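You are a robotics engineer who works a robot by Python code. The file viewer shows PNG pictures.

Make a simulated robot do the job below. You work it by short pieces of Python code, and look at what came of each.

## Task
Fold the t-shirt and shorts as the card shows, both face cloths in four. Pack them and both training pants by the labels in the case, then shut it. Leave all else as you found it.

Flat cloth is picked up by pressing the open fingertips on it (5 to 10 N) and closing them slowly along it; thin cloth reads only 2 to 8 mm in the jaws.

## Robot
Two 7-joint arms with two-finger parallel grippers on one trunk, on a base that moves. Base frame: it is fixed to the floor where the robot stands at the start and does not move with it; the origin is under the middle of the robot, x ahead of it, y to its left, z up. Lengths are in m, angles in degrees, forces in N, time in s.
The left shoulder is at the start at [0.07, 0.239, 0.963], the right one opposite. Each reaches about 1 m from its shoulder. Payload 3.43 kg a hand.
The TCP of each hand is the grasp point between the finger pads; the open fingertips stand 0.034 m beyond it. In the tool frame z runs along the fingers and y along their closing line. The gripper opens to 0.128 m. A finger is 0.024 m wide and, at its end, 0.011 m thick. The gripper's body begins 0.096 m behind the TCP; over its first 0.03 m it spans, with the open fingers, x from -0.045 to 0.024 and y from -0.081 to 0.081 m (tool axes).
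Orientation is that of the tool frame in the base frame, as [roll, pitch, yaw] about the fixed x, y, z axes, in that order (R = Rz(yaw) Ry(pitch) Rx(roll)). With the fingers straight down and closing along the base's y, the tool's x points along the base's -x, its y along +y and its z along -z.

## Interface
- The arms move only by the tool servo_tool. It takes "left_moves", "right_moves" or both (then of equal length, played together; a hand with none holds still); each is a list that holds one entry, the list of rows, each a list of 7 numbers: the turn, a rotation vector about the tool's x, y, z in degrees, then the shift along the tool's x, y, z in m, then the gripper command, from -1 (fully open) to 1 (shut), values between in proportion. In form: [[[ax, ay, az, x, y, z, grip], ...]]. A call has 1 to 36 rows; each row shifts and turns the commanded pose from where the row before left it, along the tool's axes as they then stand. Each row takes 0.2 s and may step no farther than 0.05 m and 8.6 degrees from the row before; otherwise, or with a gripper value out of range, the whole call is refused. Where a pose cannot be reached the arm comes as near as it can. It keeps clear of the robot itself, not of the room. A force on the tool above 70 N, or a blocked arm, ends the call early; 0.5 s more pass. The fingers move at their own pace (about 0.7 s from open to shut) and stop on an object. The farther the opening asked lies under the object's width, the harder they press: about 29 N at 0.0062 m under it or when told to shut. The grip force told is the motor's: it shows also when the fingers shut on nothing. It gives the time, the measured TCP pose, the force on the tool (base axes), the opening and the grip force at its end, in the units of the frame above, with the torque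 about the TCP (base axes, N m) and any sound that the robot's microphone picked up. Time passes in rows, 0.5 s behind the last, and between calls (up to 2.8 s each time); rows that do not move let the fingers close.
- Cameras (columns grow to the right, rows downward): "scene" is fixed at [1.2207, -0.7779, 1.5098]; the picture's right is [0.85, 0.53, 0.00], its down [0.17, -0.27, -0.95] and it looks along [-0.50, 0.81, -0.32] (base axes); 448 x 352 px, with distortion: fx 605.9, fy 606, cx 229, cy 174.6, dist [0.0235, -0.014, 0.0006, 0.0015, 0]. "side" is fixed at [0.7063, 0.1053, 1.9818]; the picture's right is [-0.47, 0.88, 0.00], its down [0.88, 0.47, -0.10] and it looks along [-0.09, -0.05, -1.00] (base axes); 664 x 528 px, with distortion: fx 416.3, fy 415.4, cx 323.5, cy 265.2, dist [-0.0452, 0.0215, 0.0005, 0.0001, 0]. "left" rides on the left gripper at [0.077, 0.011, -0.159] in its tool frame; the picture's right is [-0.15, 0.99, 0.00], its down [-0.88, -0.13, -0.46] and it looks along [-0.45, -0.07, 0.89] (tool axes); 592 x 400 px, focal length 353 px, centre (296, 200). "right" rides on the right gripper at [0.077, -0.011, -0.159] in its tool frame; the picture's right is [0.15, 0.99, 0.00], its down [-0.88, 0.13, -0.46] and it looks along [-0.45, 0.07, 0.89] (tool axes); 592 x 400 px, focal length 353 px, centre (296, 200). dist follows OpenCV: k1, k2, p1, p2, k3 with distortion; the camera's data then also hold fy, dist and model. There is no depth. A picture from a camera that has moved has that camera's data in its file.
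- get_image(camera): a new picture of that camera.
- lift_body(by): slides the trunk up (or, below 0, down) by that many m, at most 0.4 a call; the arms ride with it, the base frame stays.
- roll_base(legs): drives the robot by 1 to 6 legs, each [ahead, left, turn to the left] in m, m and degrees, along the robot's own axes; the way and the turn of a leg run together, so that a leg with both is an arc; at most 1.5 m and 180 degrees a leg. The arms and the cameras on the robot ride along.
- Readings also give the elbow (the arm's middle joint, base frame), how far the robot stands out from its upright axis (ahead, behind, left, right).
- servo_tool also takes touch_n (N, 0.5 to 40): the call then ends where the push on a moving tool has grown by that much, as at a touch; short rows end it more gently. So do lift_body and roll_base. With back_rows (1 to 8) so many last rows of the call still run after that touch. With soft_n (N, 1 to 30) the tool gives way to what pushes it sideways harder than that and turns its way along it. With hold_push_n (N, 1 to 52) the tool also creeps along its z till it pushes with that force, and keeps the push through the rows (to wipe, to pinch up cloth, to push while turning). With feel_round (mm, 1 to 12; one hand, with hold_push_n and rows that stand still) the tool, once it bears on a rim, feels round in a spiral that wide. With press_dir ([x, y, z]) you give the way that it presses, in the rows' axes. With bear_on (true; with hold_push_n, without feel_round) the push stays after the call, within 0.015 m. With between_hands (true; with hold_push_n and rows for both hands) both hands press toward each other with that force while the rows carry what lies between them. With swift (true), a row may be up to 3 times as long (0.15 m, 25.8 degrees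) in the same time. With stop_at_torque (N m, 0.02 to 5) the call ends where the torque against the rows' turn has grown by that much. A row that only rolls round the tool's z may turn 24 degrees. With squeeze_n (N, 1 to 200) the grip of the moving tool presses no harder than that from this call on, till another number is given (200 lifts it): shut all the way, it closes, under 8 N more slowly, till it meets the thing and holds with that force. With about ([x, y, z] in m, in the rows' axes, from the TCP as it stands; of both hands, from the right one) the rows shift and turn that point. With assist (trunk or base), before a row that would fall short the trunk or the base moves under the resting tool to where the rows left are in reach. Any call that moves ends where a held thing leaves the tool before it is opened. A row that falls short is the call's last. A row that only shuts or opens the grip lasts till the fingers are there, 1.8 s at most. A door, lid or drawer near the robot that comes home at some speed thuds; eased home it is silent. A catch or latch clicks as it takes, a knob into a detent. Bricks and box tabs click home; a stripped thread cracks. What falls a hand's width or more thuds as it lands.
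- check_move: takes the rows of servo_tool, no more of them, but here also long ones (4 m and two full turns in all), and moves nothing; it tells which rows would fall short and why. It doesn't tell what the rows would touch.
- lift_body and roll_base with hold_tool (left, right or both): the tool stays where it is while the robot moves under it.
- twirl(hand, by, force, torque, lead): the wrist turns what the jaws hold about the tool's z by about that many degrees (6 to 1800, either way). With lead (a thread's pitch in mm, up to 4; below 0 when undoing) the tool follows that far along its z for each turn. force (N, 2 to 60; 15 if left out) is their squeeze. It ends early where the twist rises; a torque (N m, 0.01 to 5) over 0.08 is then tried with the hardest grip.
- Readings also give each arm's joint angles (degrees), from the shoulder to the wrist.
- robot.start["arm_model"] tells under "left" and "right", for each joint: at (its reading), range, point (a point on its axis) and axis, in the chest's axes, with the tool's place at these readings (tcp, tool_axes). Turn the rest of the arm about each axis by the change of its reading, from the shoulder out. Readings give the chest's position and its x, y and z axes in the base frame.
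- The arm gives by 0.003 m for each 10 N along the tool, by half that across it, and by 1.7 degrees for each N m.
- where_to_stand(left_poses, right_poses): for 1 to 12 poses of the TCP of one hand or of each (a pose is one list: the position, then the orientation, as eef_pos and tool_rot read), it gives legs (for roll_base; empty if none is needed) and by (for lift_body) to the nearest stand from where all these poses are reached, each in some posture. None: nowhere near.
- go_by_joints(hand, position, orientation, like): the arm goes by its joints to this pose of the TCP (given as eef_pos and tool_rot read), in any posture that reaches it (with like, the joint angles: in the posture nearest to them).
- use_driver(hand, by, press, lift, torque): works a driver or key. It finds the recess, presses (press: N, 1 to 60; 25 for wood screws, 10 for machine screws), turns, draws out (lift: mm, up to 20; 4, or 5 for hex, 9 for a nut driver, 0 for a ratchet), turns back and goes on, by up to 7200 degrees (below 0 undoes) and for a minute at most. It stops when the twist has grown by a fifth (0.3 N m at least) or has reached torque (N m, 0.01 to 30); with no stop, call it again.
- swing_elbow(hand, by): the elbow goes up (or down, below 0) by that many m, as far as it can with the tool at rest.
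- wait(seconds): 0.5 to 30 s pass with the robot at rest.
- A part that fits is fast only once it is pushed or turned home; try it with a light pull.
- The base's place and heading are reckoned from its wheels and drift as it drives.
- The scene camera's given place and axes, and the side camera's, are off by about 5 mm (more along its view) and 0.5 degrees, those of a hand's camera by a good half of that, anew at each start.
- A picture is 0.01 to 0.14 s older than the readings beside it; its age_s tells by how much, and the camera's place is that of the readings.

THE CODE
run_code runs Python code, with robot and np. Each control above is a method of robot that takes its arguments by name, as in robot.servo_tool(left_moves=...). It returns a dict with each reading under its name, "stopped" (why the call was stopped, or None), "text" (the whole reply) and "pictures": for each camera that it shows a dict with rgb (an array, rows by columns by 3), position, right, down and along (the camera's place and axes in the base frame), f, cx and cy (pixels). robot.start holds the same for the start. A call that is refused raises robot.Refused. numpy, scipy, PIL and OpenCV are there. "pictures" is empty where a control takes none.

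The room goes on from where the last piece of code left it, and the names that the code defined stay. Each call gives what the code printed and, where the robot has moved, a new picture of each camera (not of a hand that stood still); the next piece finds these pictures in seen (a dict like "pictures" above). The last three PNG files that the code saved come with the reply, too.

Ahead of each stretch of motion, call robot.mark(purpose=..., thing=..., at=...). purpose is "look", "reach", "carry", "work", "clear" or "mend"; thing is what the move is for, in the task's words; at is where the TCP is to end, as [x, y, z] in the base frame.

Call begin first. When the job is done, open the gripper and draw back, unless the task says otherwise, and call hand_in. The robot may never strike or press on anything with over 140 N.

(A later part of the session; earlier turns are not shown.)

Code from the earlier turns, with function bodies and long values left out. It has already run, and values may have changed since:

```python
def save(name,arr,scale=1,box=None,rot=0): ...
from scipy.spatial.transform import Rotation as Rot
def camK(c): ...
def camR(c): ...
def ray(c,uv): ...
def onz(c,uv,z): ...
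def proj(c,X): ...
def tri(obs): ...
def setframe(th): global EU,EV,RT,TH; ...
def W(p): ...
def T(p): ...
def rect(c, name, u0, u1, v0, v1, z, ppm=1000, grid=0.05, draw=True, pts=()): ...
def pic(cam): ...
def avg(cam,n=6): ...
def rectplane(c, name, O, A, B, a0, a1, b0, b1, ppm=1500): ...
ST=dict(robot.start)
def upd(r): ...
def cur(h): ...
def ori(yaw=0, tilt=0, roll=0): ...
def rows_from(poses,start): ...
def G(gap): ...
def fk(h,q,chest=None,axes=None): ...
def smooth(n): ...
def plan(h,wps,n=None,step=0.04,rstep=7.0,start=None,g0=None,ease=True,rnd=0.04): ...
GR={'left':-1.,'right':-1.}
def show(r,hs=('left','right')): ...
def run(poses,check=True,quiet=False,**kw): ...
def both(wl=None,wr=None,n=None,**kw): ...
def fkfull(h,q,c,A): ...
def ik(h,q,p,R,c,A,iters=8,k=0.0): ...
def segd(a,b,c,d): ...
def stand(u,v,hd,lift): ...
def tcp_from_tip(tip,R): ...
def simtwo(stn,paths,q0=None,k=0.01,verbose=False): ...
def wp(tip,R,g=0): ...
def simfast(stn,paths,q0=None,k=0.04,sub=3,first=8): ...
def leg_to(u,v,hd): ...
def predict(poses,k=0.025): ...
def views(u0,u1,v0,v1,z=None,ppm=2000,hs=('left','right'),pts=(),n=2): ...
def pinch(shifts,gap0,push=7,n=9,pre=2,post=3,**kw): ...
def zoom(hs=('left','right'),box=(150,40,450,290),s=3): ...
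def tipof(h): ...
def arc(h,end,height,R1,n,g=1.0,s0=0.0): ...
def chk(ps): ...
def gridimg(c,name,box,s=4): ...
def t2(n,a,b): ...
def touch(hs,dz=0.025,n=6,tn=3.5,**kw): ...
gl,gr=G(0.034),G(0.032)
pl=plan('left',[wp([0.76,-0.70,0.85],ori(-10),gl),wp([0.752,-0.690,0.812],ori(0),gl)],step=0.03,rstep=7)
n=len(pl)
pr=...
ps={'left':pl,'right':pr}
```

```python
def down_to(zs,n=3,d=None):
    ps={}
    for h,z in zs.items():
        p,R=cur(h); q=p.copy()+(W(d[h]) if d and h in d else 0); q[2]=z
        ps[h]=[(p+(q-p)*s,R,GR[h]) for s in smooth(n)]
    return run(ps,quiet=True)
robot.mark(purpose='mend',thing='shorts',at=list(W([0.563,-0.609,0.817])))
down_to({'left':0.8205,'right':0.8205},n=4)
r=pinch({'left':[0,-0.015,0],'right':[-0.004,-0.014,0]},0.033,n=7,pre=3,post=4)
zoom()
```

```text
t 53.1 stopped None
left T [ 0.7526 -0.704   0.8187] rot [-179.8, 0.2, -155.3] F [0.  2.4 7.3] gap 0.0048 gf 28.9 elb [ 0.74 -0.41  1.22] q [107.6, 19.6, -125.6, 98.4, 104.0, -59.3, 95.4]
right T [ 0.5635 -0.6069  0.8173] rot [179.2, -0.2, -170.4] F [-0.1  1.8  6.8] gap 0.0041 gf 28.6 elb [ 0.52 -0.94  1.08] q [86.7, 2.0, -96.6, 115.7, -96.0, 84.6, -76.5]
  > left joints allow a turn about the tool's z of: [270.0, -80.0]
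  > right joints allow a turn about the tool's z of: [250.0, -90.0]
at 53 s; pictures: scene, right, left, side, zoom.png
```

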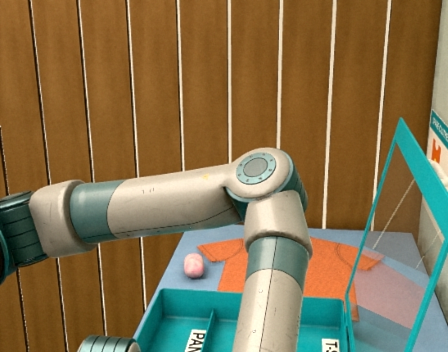

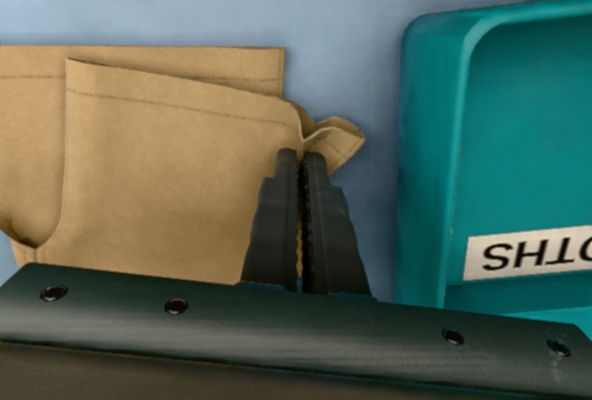

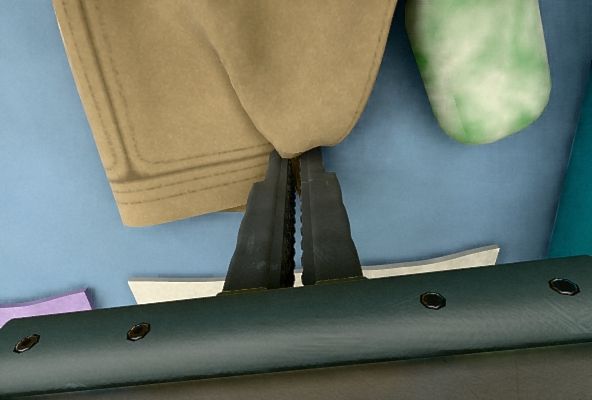

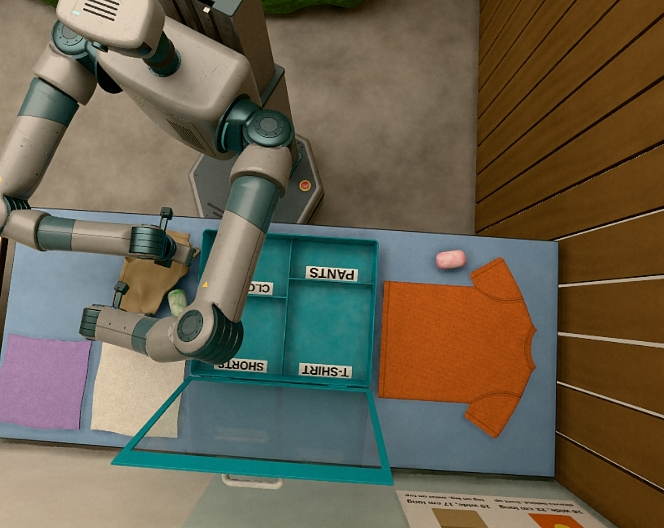

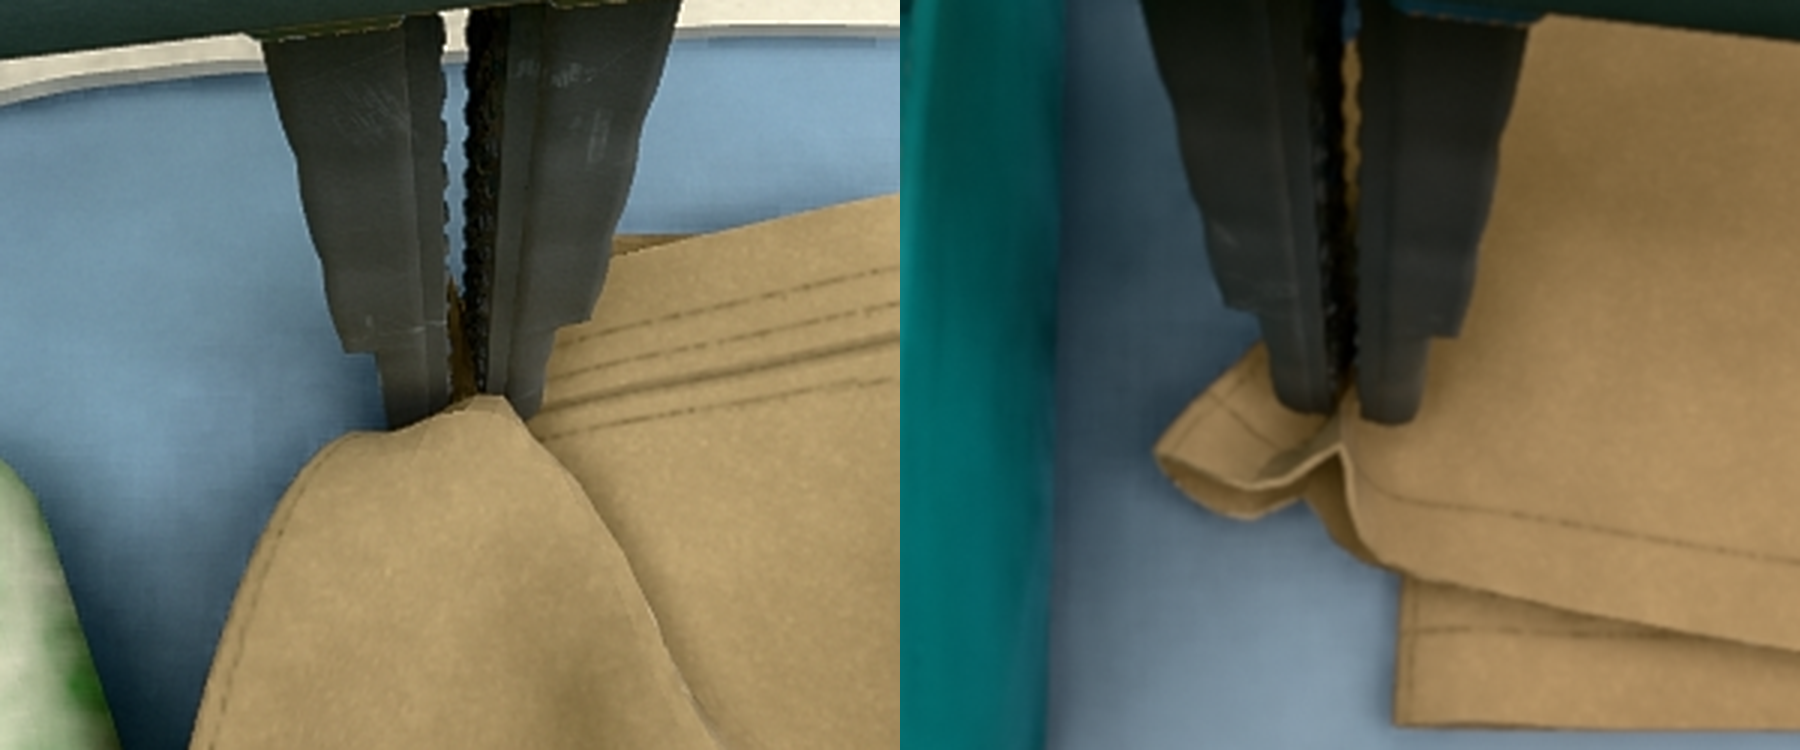

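```python
ps=both([wp([0.750,-0.765,0.835],ori(-3),1),wp([0.748,-0.836,0.862],ori(-6),1)],
        [wp([0.545,-0.69,0.865],ori(-10),1),wp([0.521,-0.806,0.922],ori(-6),1)],n=12,rnd=0.04)
predict(ps)
robot.mark(purpose='mend',thing='shorts',at=list(ps['right'][-1][0]))
r=run(ps)
V2=views(0.42,0.9,-0.95,-0.5,z=0.785,ppm=1800,pts=[tipof('left'),tipof('right')])
```

```text
left n 12 elbow min [ 0.73 -0.5   1.17] max [ 0.75 -0.41  1.21] wrist max [ 0.75 -0.71  1.13] err 0.000 lim 0.84 q [  99.    8. -102.   76.  102.  -82.   86.]
right n 12 elbow min [ 0.38 -1.11  1.09] max [ 0.52 -0.95  1.2 ] wrist max [ 0.56 -0.62  1.19] err 0.000 lim 0.77 q [ 103.   32.  -91.  128.  -78.   88. -103.]
arms apart 0.19
t 56.2 stopped None
left T [ 0.7466 -0.8373  0.8928] rot [179.8, -0.1, -161.6] F [0.  0.1 0.4] gap 0.0048 gf 28.9 elb [ 0.71 -0.51  1.23] q [107.4, 4.8, -116.8, 76.7, 113.9, -71.0, 83.0]
right T [ 0.5204 -0.807   0.9532] rot [-179.6, 0.1, -161.3] F [ 0.1  0.4 -0.3] gap 0.0041 gf 29.0 elb [ 0.38 -1.11  1.17] q [98.5, 31.3, -86.0, 128.6, -79.4, 92.4, -102.0]
  > left joints allow a turn about the tool's z of: [250.0, -100.0]
  > right joints allow a turn about the tool's z of: [280.0, -70.0]
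at 57 s; pictures: scene, right, left, side, left_top.png, right_top.png
```

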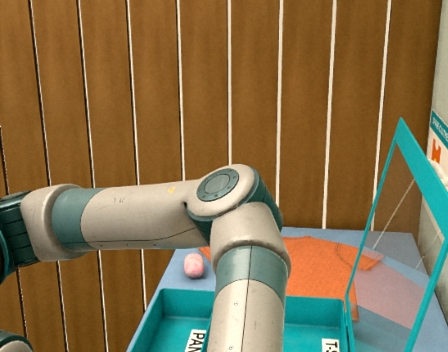

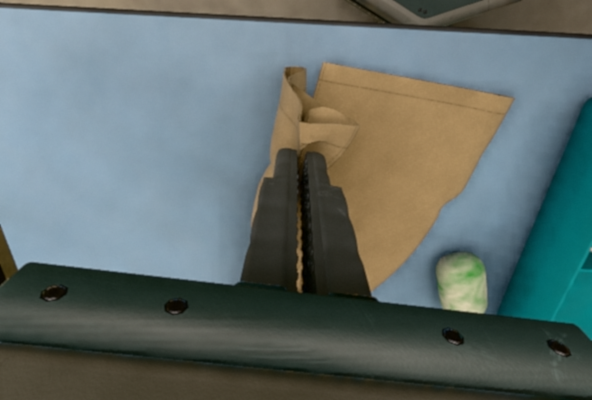

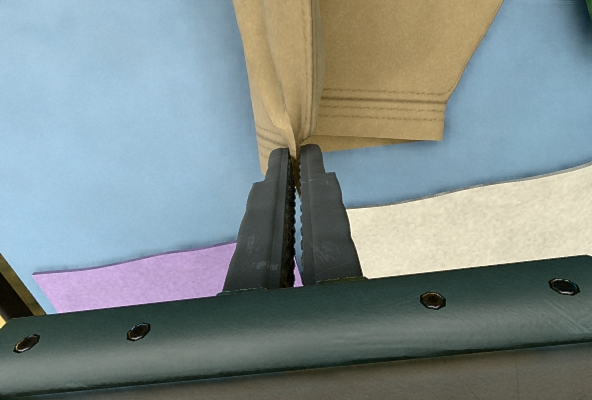

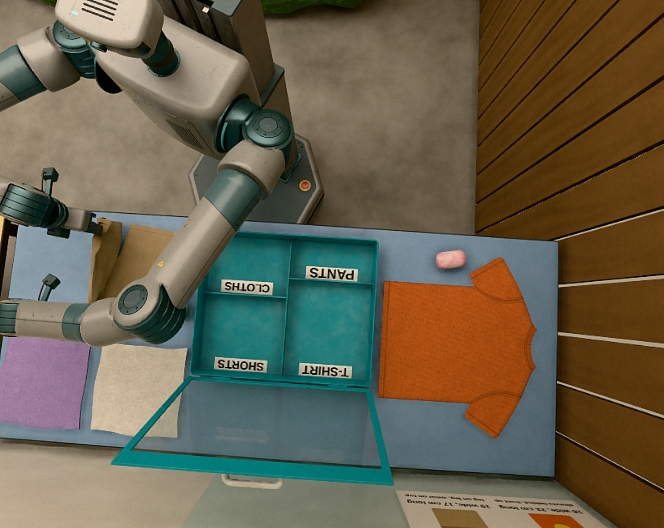

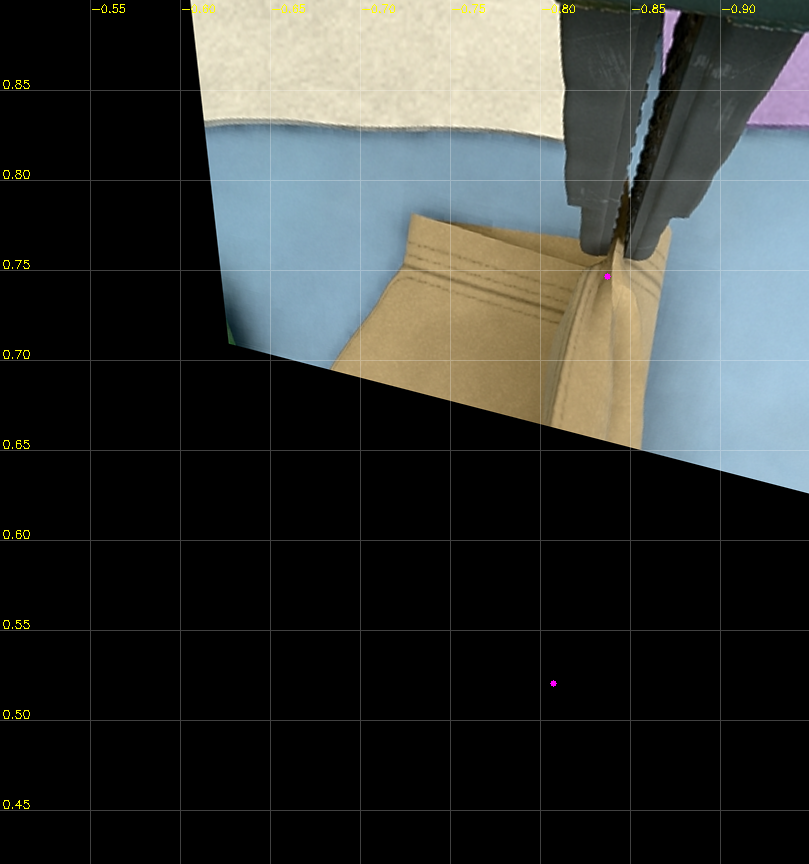

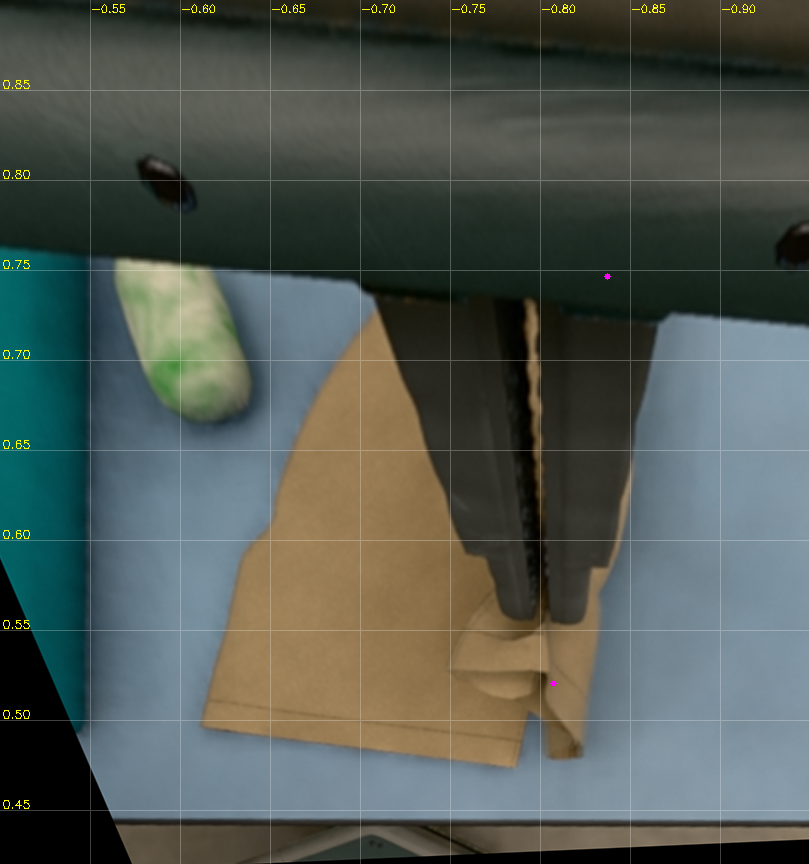

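```python
ps=both([wp([0.754,-0.771,0.793],ori(-7),1)],[wp([0.531,-0.665,0.792],ori(-7),1)],n=12)
robot.mark(purpose='mend',thing='shorts',at=list(ps['right'][-1][0]))
def release(ps,d,gap=0.036,n=4,up=0.02):
    # opens with one finger staying put (the TCP shifts by d*gap/2), appended to ps
    out={}
    for h,v in ps.items():
        p,R,_=v[-1]; dd=W(d[h]); L_=list(v)
        for i in range(1,n+1): L_.append((p+dd*gap/2*i/n,R,G(max(gap*i/n,0.012))))
        L_.append((p+dd*gap/2+np.array([0,0,up*0.3]),R,G(gap))); L_.append((p+dd*gap/2+np.array([0,0,up]),R,G(gap)))
        out[h]=L_
    return out
def more(ps,wl=None,wr=None,**kw):
    d={h:w for h,w in(('left',wl),('right',wr)) if w}
    mk=lambda h,n=None: plan(h,d[h],start=ps[h][-1][:2],g0=ps[h][-1][2],n=n,**kw)
    n=max(len(mk(h)) for h in d)
    return {h:list(v)+(mk(h,n) if h in d else [v[-1]]*n) for h,v in ps.items()}
ps=release(ps,{'left':[0.12,0.99,0],'right':[0.12,0.99,0]})
ps=more(ps,[wp([0.77,-0.75,0.91],ori(-7),G(0.04))],[wp([0.53,-0.70,0.92],ori(-7),G(0.04))])
r=run(ps)
V2=views(0.42,0.9,-0.95,-0.5,z=0.787,ppm=1800)
```

```text
t 62.4 stopped None
left T [ 0.7711 -0.7496  0.944 ] rot [-180.0, -0.2, -162.4] F [-0.1  0.  -0.3] gap 0.0389 gf 0.0 elb [ 0.73 -0.42  1.27] q [113.7, 16.7, -116.8, 87.8, 114.6, -72.8, 80.5]
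right T [ 0.5308 -0.7     0.955 ] rot [179.9, -0.1, -162.5] F [-0.1  0.4 -0.4] gap 0.0389 gf 0.1 elb [ 0.47 -1.03  1.17] q [97.5, 15.7, -83.9, 125.5, -79.4, 92.3, -88.1]
  > left joints allow a turn about the tool's z of: [250.0, -110.0]
  > right joints allow a turn about the tool's z of: [330.0, -80.0]
at 62 s; pictures: scene, right, left, side, left_top.png, right_top.png
```

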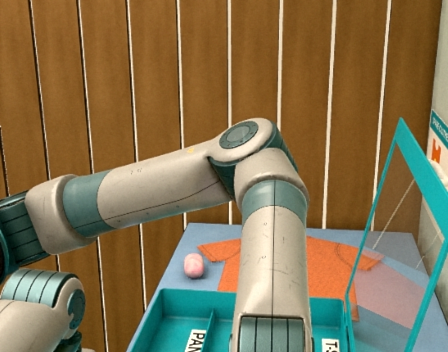

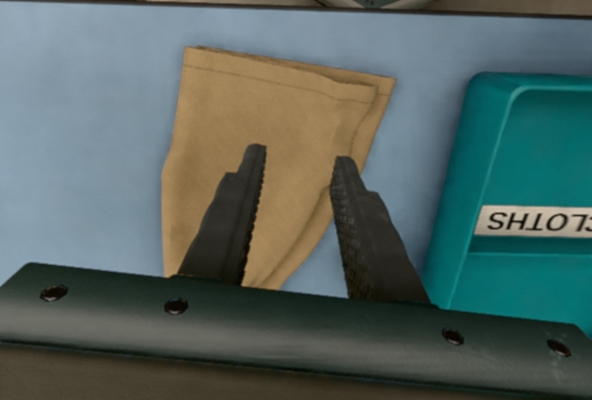

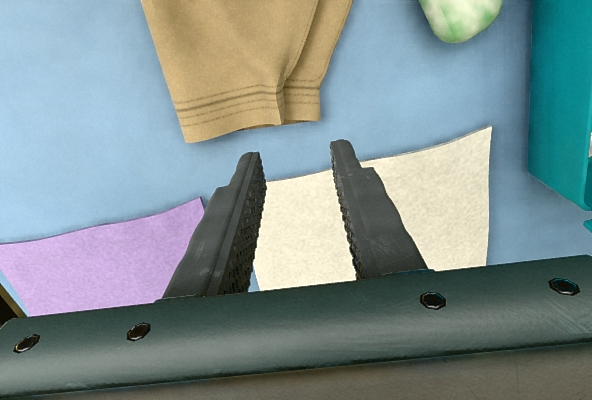

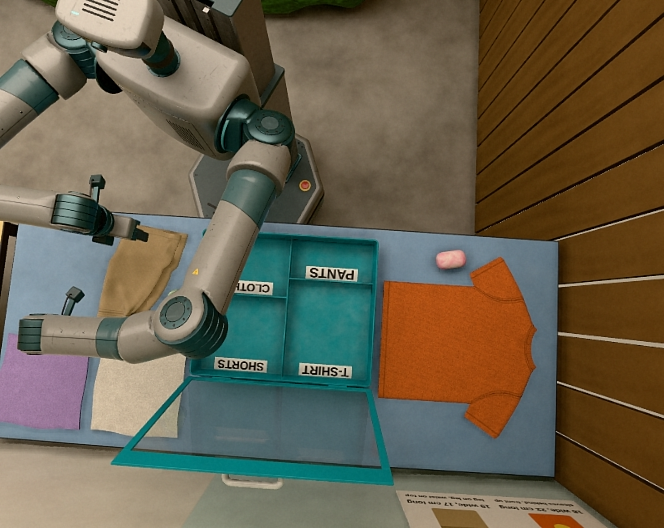

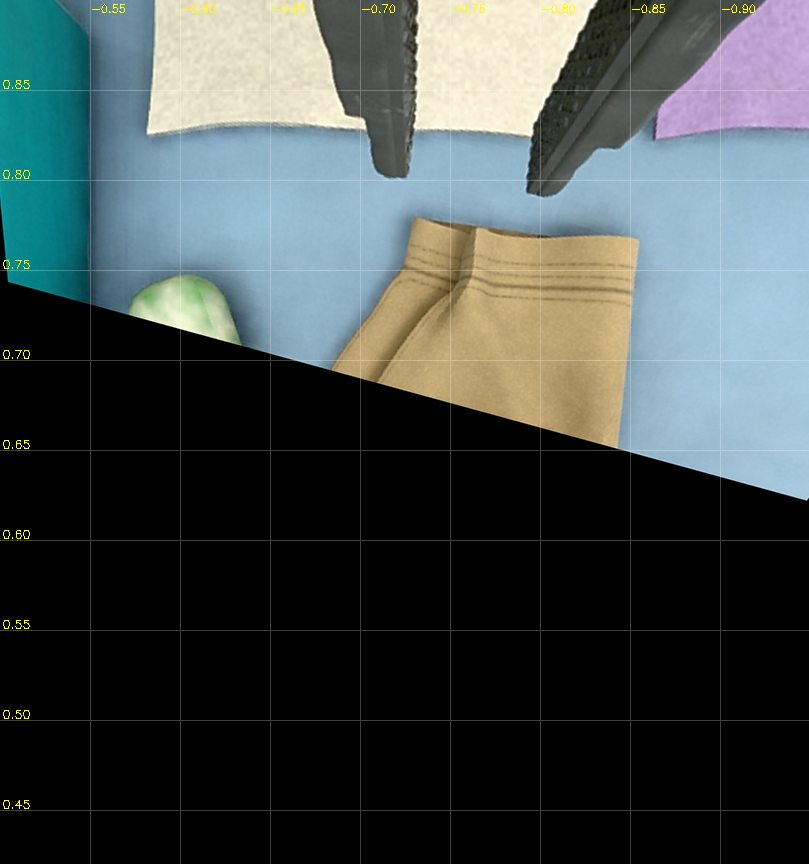

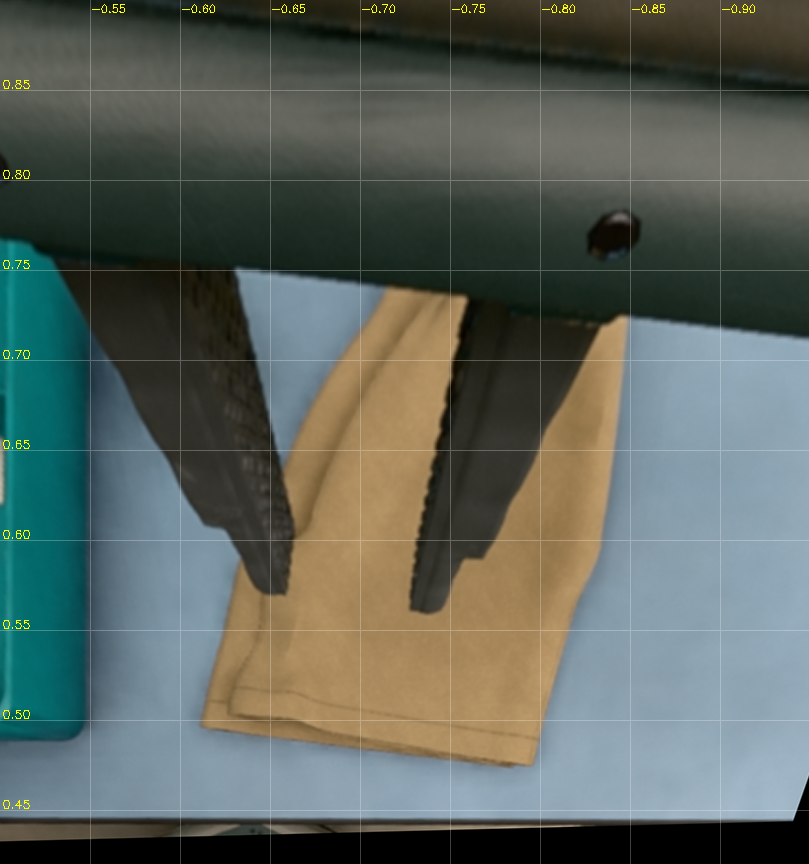

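```python
g=G(0.034)
ps=both([wp([0.742,-0.803,0.84],ori(-90),g),wp([0.741,-0.804,0.818],ori(-96),g)],[wp([0.56,-0.90,0.95],ori(-45),g),wp([0.70,-1.08,0.95],ori(-90),g)],step=0.04,rstep=7,rnd=0.08)
predict(ps); print(chk(ps))
q_keep=dict(ST)
# dry run of the fold itself
c=np.array(ST['chest position']);A=np.array(ST['chest axes']).T
def dry(h,wps,q=None,k=0.025):
    q=np.array(ST[h+'_joint angles']) if q is None else q
    c=np.array(ST['chest position']);A=np.array(ST['chest axes']).T
    tp,tR,_,_=fkfull(h,q,c,A); st=(tp,Rot.from_matrix(tR))
    for w in wps:
        worst=0
        for p,R,g in plan(h,[w],start=st):
            q,e,er,pts=ik(h,q,p,R,c,A,k=k); worst=max(worst,e+er/200)
        st=(p,R); print(h,'err %.3f'%worst,np.round(q).astype(int),'elb',np.round(T(pts[3]),2),'wr',np.round(T(pts[5]),2))
    return q
print(T(ori(-96,0,30).as_matrix()[:,2]))
dry('left',[wp([0.73,-0.804,0.785],ori(-96)),wp([0.61,-0.787,0.89],ori(-96,0,15)),wp([0.48,-0.77,0.80],ori(-96,0,30)),wp([0.59,-0.74,0.79],ori(-96)),wp([0.6,-0.72,1.0],ori(-96)),wp([0.69,-0.42,1.0],ori(-90,0,10)),wp([0.835,-0.42,0.8],ori(-90,0,20))])
```

```text
left n 15 elbow min [ 0.73 -0.47  1.13] max [ 0.75 -0.43  1.26] wrist max [ 0.77 -0.75  1.18] err 0.000 lim 0.78 q [ 93.  13. -98.  84.  94. -83.   0.]
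right n 15 elbow min [ 0.33 -1.15  1.18] max [ 0.46 -1.05  1.19] wrist max [ 0.7  -0.72  1.22] err 0.000 lim 0.82 q [103.  34. -96.  73. -80.  94. -77.]
arms apart 0.22
every row is in reach
[ 0.4973 -0.0523 -0.866 ]
left err 0.000 [  91   13 -100   85   91  -80    2] elb [ 0.74 -0.47  1.11] wr [ 0.73 -0.8   1.06]
left err 0.000 [103   8 -97 113  87 -88  34] elb [ 0.72 -0.5   1.2 ] wr [ 0.54 -0.78  1.15]
left err 0.000 [  99  -15 -109  125   75  -96   71] elb [ 0.64 -0.64  1.17] wr [ 0.35 -0.76  1.03]
left err 0.000 [  94   15 -103  115   88  -77   29] elb [ 0.75 -0.45  1.13] wr [ 0.59 -0.74  1.06]
left err 0.000 [110  20 -88 112 111 -90  22] elb [ 0.73 -0.41  1.26] wr [ 0.6  -0.72  1.27]
left err 0.000 [ 114   65  -88  137  105 -100    8] elb [ 0.67 -0.09  1.2 ] wr [ 0.64 -0.42  1.27]
left err 0.000 [ 88  66 -97 125  64 -81  -2] elb [ 0.68 -0.09  1.1 ] wr [ 0.74 -0.42  1.05]
at 62 s; pictures: scene, side
```

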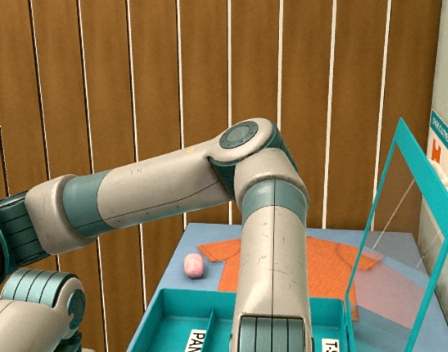

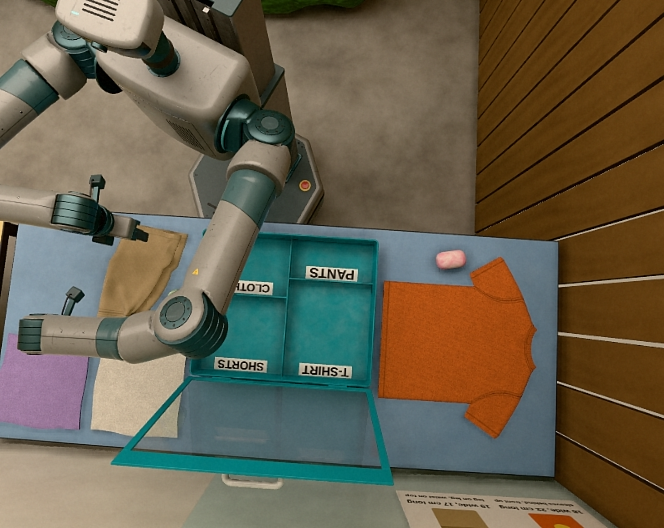

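```python
robot.mark(purpose='reach',thing='shorts',at=list(W([0.741,-0.804,0.82])))
r=run(ps)
def fing(h,gap=None):
    p,R=cur(h); gap=ST[h+'_finger_gap'] if gap is None else gap; M=R.as_matrix(); out=[]
    for sy in(-1,1):
        for sx in(-0.012,0.012):
            for t in(0,0.008): out.append(T(p+0.034*M[:,2]+M[:,1]*sy*(gap/2+t)+M[:,0]*sx))
    return out
V2=views(0.55,0.9,-1.0,-0.65,z=0.792,ppm=2400,pts=fing('left'),hs=('left',))
```

```text
t 66.6 stopped None
left T [ 0.7408 -0.8039  0.852 ] rot [179.7, -0.3, 108.5] F [-0.2 -0.4  0.7] gap 0.0359 gf 0.0 elb [ 0.73 -0.48  1.18] q [101.1, 10.9, -111.1, 84.6, 102.7, -72.7, -0.6]
right T [ 0.6987 -1.0806  0.9829] rot [-180.0, 0.1, 114.3] F [-0.2  0.3 -0.1] gap 0.0329 gf 0.0 elb [ 0.37 -1.13  1.17] q [99.0, 34.5, -89.1, 73.7, -84.7, 97.8, -75.8]
  > left joints allow a turn about the tool's z of: [170.0, -190.0]
  > right joints allow a turn about the tool's z of: [250.0, -90.0]
at 67 s; pictures: scene, right, left, side, left_top.png
```

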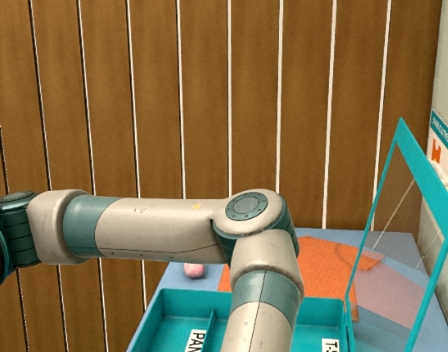

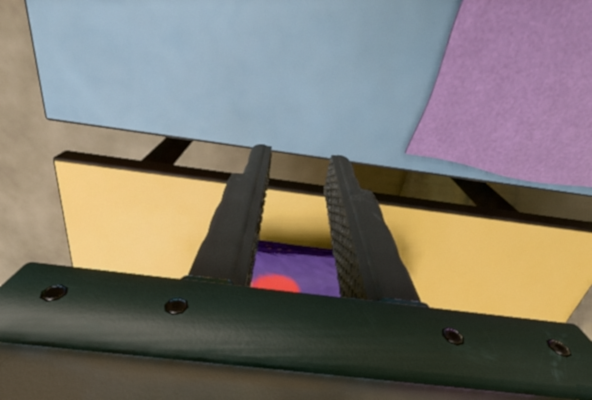

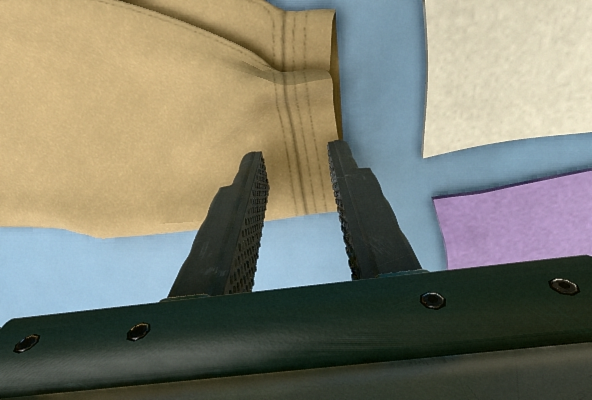

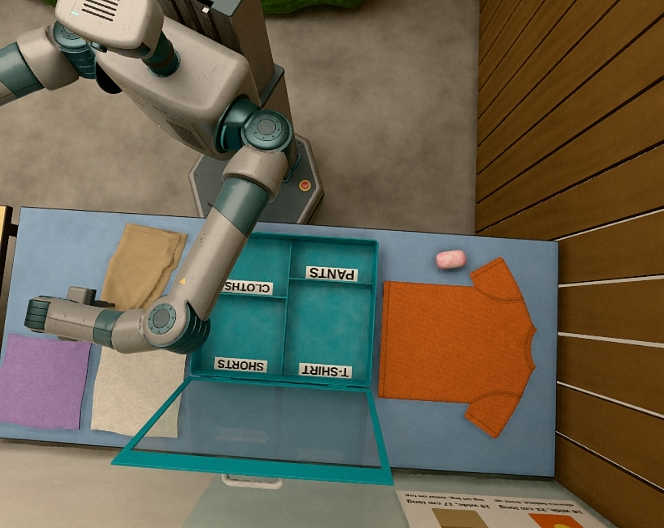

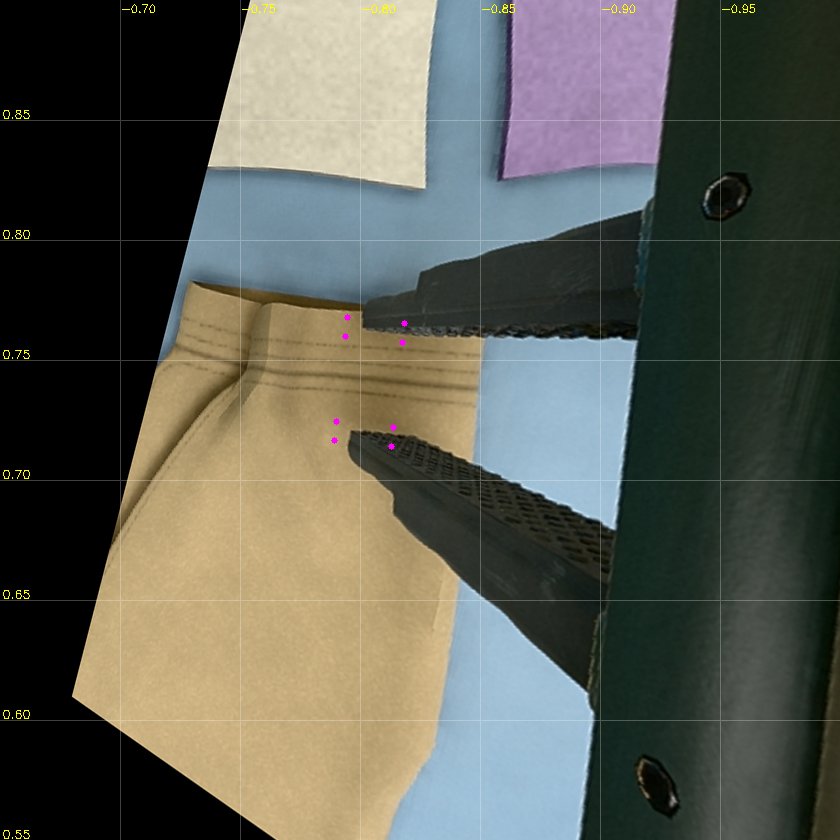

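```python
GR['left']=G(0.032)
down_to({'left':0.822},n=4,d={'left':[-0.005,0.004,0]})
robot.mark(purpose='work',thing='shorts',at=list(W([0.728,-0.80,0.819])))
r=pinch({'left':[-0.008,0.001,0]},0.032,n=7,pre=3,post=4,push=8)
zoom(('left',))
```

```text
t 70.8 stopped None
left T [ 0.7285 -0.7992  0.82  ] rot [179.4, -0.1, 108.4] F [2.8 0.9 7.8] gap 0.0004 gf 3.3 elb [ 0.74 -0.48  1.16] q [98.6, 11.1, -112.0, 87.2, 99.2, -70.5, 2.4]
  > left joints allow a turn about the tool's z of: [170.0, -180.0]
at 71 s; pictures: scene, left, side, zoom.png
```

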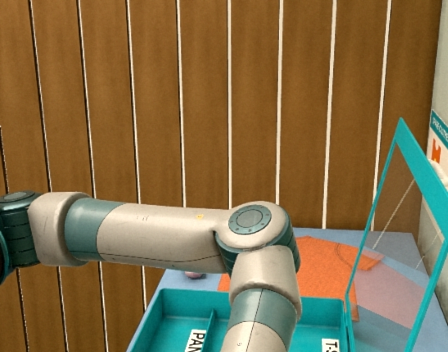

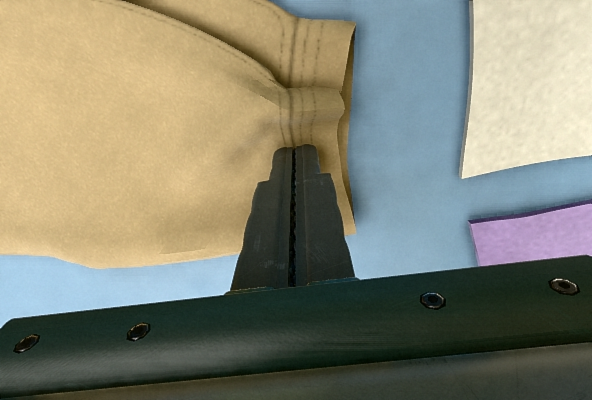

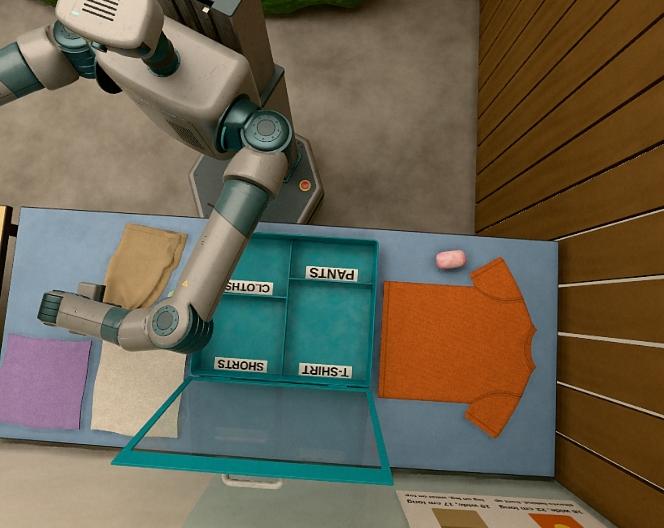

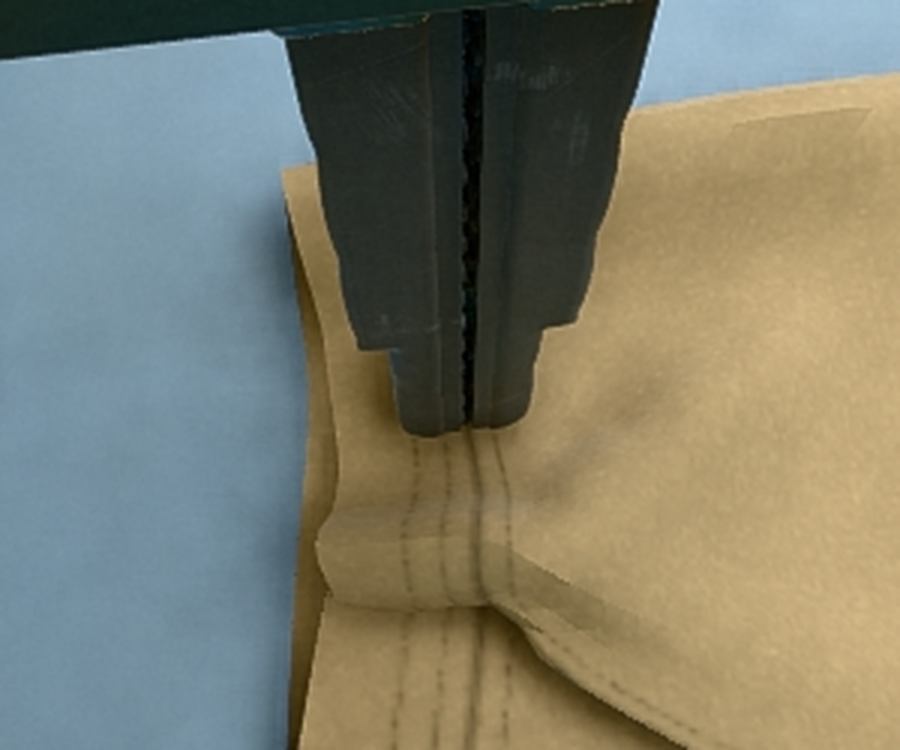

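```python
V2=views(0.55,0.9,-1.0,-0.65,z=0.79,ppm=2400,pts=fing('left'),hs=('left',))
for rl in(35,42,50):
    ps=both([wp([0.61,-0.787,0.89],ori(-96,0,rl*0.5),1),wp([0.485,-0.77,0.803],ori(-96,0,rl),1)])
    print(rl,chk(ps)); predict(ps)
```

```text
35 every row is in reach
left n 10 elbow min [ 0.6  -0.67  1.17] max [ 0.74 -0.48  1.25] wrist max [ 0.7  -0.75  1.14] err 0.000 lim 0.96 q [ 105.  -20. -114.  125.   76.  -92.   75.]
arms apart 0.21
42 every row is in reach
left n 10 elbow min [ 0.59 -0.68  1.17] max [ 0.74 -0.48  1.26] wrist max [ 0.7  -0.75  1.13] err 0.009 lim 1.00 q [ 104.  -23. -115.  124.   74.  -98.   79.]
arms apart 0.20
50 left hand would fall short: row 10 (row 10: joint 2, 6 at its end (1 is at the shoulder); short by 0.007 m and 1.0 degrees; the last pose is in reach with the trunk moved by -0.1 m; with assist the robot looks for a place from which the rows are in reach)
left n 10 elbow min [ 0.59 -0.68  1.14] max [ 0.74 -0.48  1.26] wrist max [ 0.7  -0.75  1.12] err 0.029 lim 1.00 q [  97.  -23. -117.  123.   71. -111.   82.]
arms apart 0.21
at 71 s; pictures: scene, side, left_top.png
```

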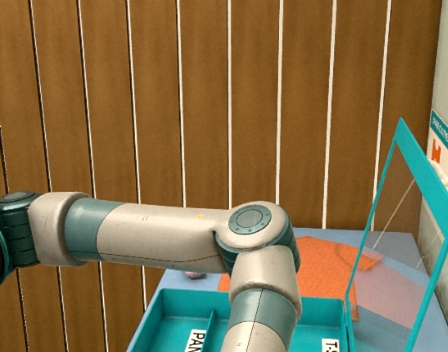

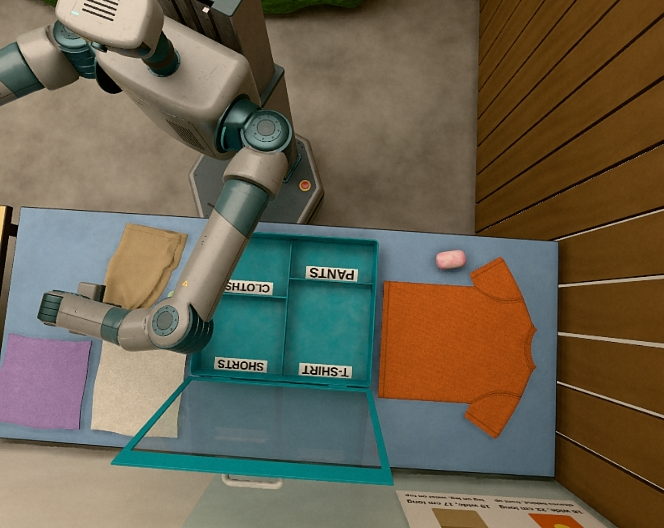

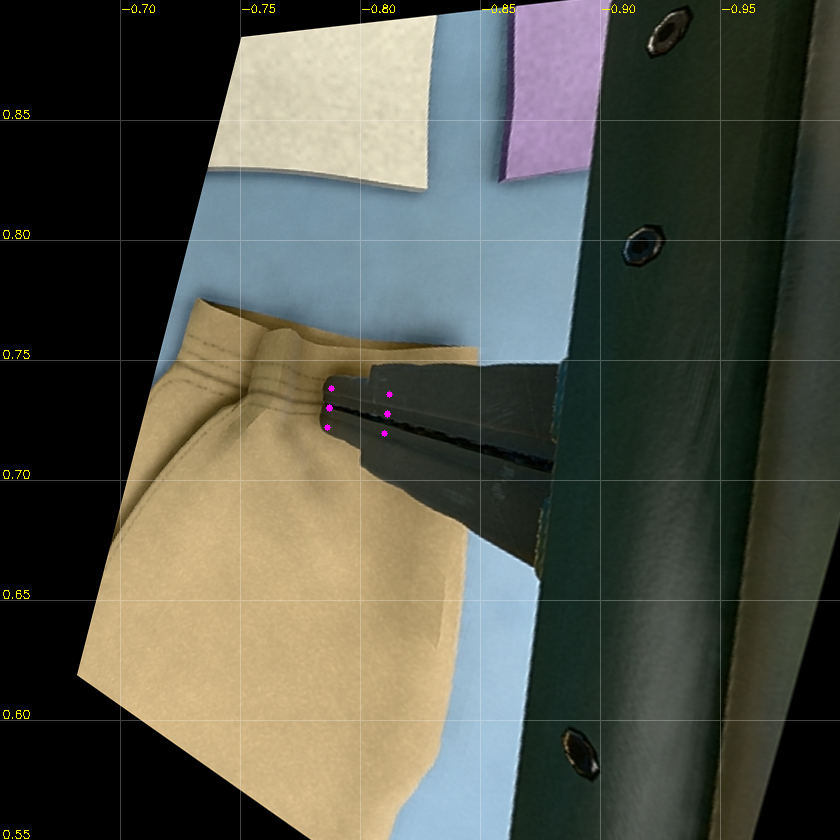

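```python
g=G(0.052)
t_free=None
ps=both([wp([0.728,-0.799,0.806],ori(-96),1),wp([0.723,-0.798,0.808],ori(-96),g),wp([0.721,-0.797,0.7885],ori(-96),g)],n=8,step=0.01,rnd=0.006)
robot.mark(purpose='mend',thing='shorts',at=list(W([0.721,-0.797,0.82])))
r=run(ps,quiet=True); print(ST['left_ft_torque'],ST['left_contact_force'])
def still(hs,n=3,**kw):
    return run({h:[(cur(h)[0],cur(h)[1],GR[h])]*n for h in hs},quiet=True,check=False,**kw)
def balance(h):
    p,R=cur(h); M=R.as_matrix(); F=np.array(ST[h+'_contact_force']); t=np.array(ST[h+'_ft_torque'])
    tt=t-np.cross(0.034*M[:,2],F); Ft=M.T@F; tl=M.T@tt
    y=tl[0]/Ft[2]; x=-tl[1]/Ft[2]; half=ST[h+'_finger_gap']/2+0.004
    print(h,'F tool',np.round(Ft,1),'load centre y %.4f of +-%.4f, x %.4f'%(y,half,x),'tool y in table',np.round(T(M[:,1]),3),'z',round(p[2],4))
    return y/half
still(['left'],4,hold_push_n=9); balance('left')
zoom(('left',))
```

```text
[0.11, -0.03, -0.01] [0.6, -0.3, 3.4]
left F tool [ 0.5  0.1 -7.7] load centre y 0.0134 of +-0.0301, x 0.0111 tool y in table [ 0.994 -0.106 -0.003] z 0.82
at 74 s; pictures: scene, left, side, zoom.png
```

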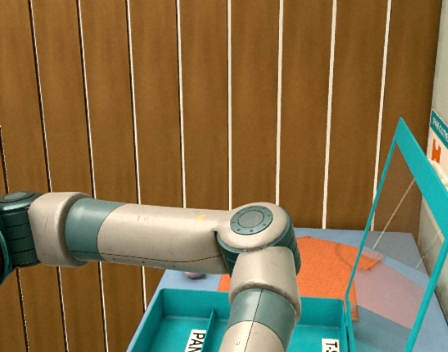

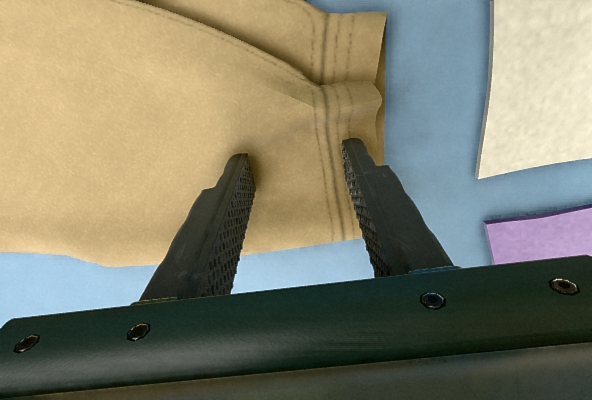

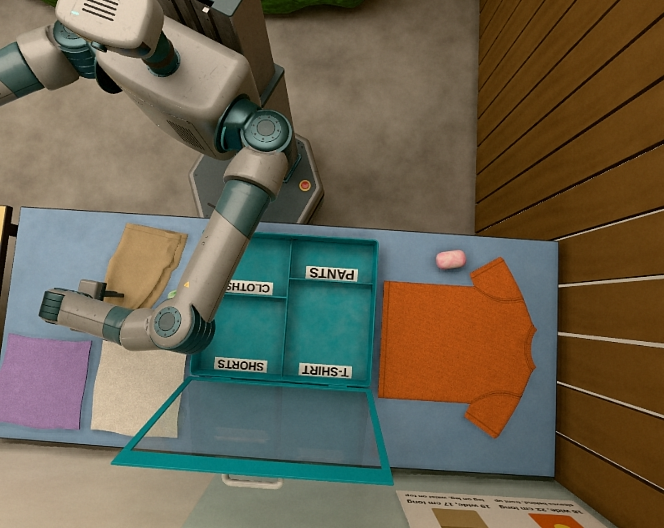

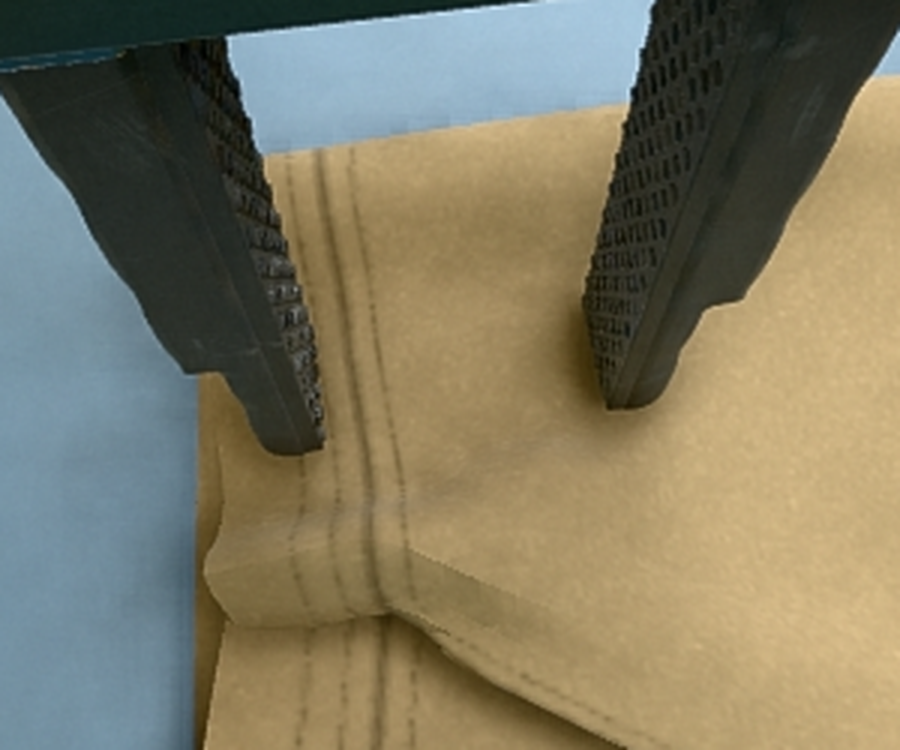

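```python
def pinch2(spec,gap0,push=9,n=9,pre=3,post=4,**kw):
    # spec: hand -> (shift_table, roll0, roll1) ; roll>0 lifts the +y finger
    ps={}
    for h,(d,r0,r1) in spec.items():
        p,R=cur(h); d=W(d); rr=lambda a: R*Rot.from_euler('x',-a,degrees=True)
        L_=[(p,rr(r0),G(gap0))]*pre
        for i in range(1,n+1): L_.append((p+d*i/n,rr(r0+(r1-r0)*i/n),G(gap0*(1-i/n))))
        L_+=[(p+d,rr(r1),1.0)]*post; ps[h]=L_
    return run(ps,hold_push_n=push,**kw)
print(T((cur('left')[1]*Rot.from_euler('x',-1,degrees=True)).as_matrix()[:,1]))
robot.mark(purpose='work',thing='shorts',at=list(W([0.705,-0.795,0.82])))
r=pinch2({'left':([-0.016,0.002,0],0.6,1.2)},0.052,push=10,n=10)
zoom(('left',))
```

```text
[ 0.9942 -0.1062  0.014 ]
t 77.4 stopped None
left T [ 0.7051 -0.7961  0.82  ] rot [178.9, 0.5, 108.6] F [ 3.4 -0.7 10.3] gap 0.0081 gf 23.0 elb [ 0.74 -0.47  1.16] q [98.7, 11.5, -111.3, 92.0, 97.0, -70.0, 7.5]
  > left joints allow a turn about the tool's z of: [180.0, -180.0]
at 78 s; pictures: scene, left, side, zoom.png
```

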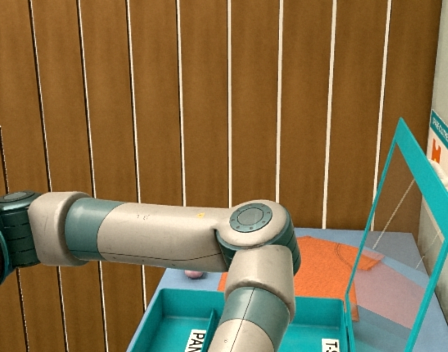

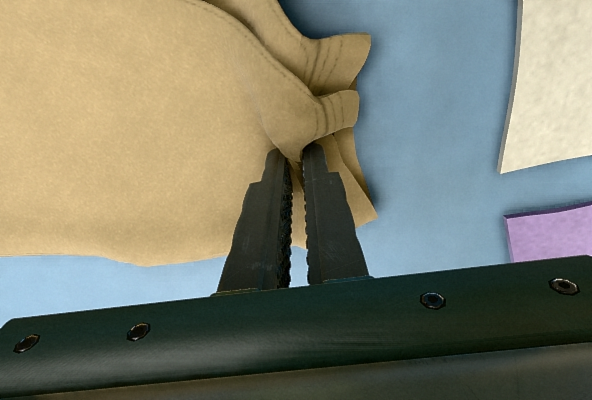

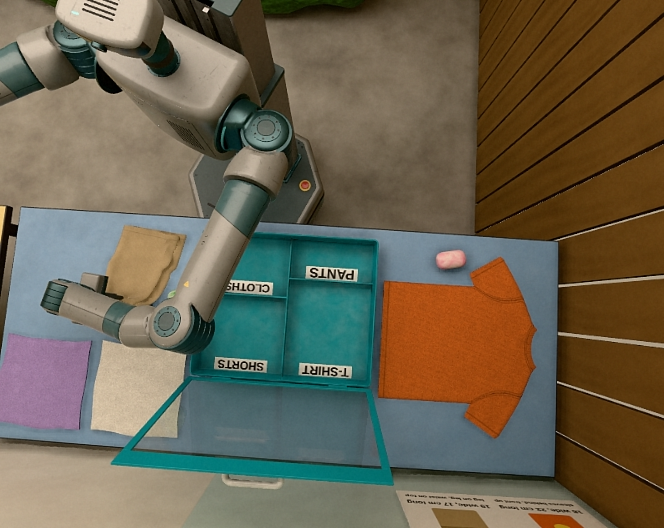

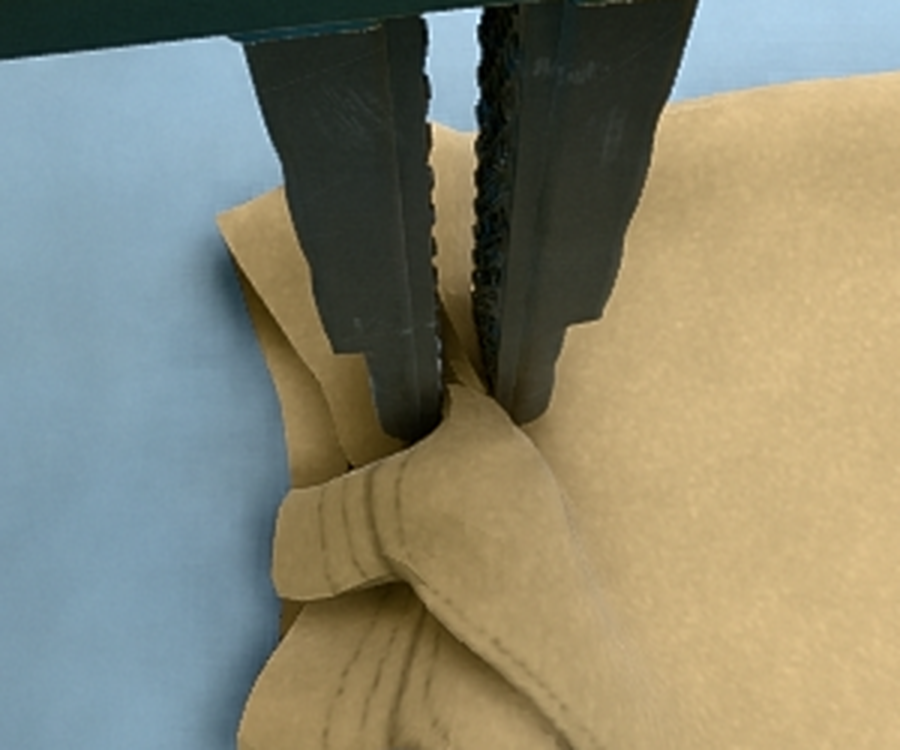

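```python
ps={'left':arc('left',[0.512,-0.775,0.806],0.078,ori(-96,0,44),17)}
predict(ps); print(chk(ps))
robot.mark(purpose='work',thing='shorts',at=list(ps['left'][-1][0]))
r=run(ps)
V2=views(0.38,0.8,-1.0,-0.55,z=0.79,ppm=1800,hs=('left',))
```

```text
left n 17 elbow min [ 0.59 -0.68  1.16] max [ 0.74 -0.47  1.24] wrist max [ 0.7  -0.76  1.13] err 0.000 lim 0.99 q [ 104.  -22. -117.  124.   72.  -99.   77.]
arms apart 0.21
every row is in reach
t 83.5 stopped None
left T [ 0.487  -0.7711  0.8276] rot [136.3, -0.2, 108.4] F [-0.3 -1.  -1. ] gap 0.0074 gf 21.0 elb [ 0.59 -0.68  1.19] q [104.5, -22.7, -117.4, 123.9, 72.3, -97.9, 77.5]
  > left joints allow a turn about the tool's z of: [0.0, -100.0]
at 83 s; pictures: scene, left, side, left_top.png
```

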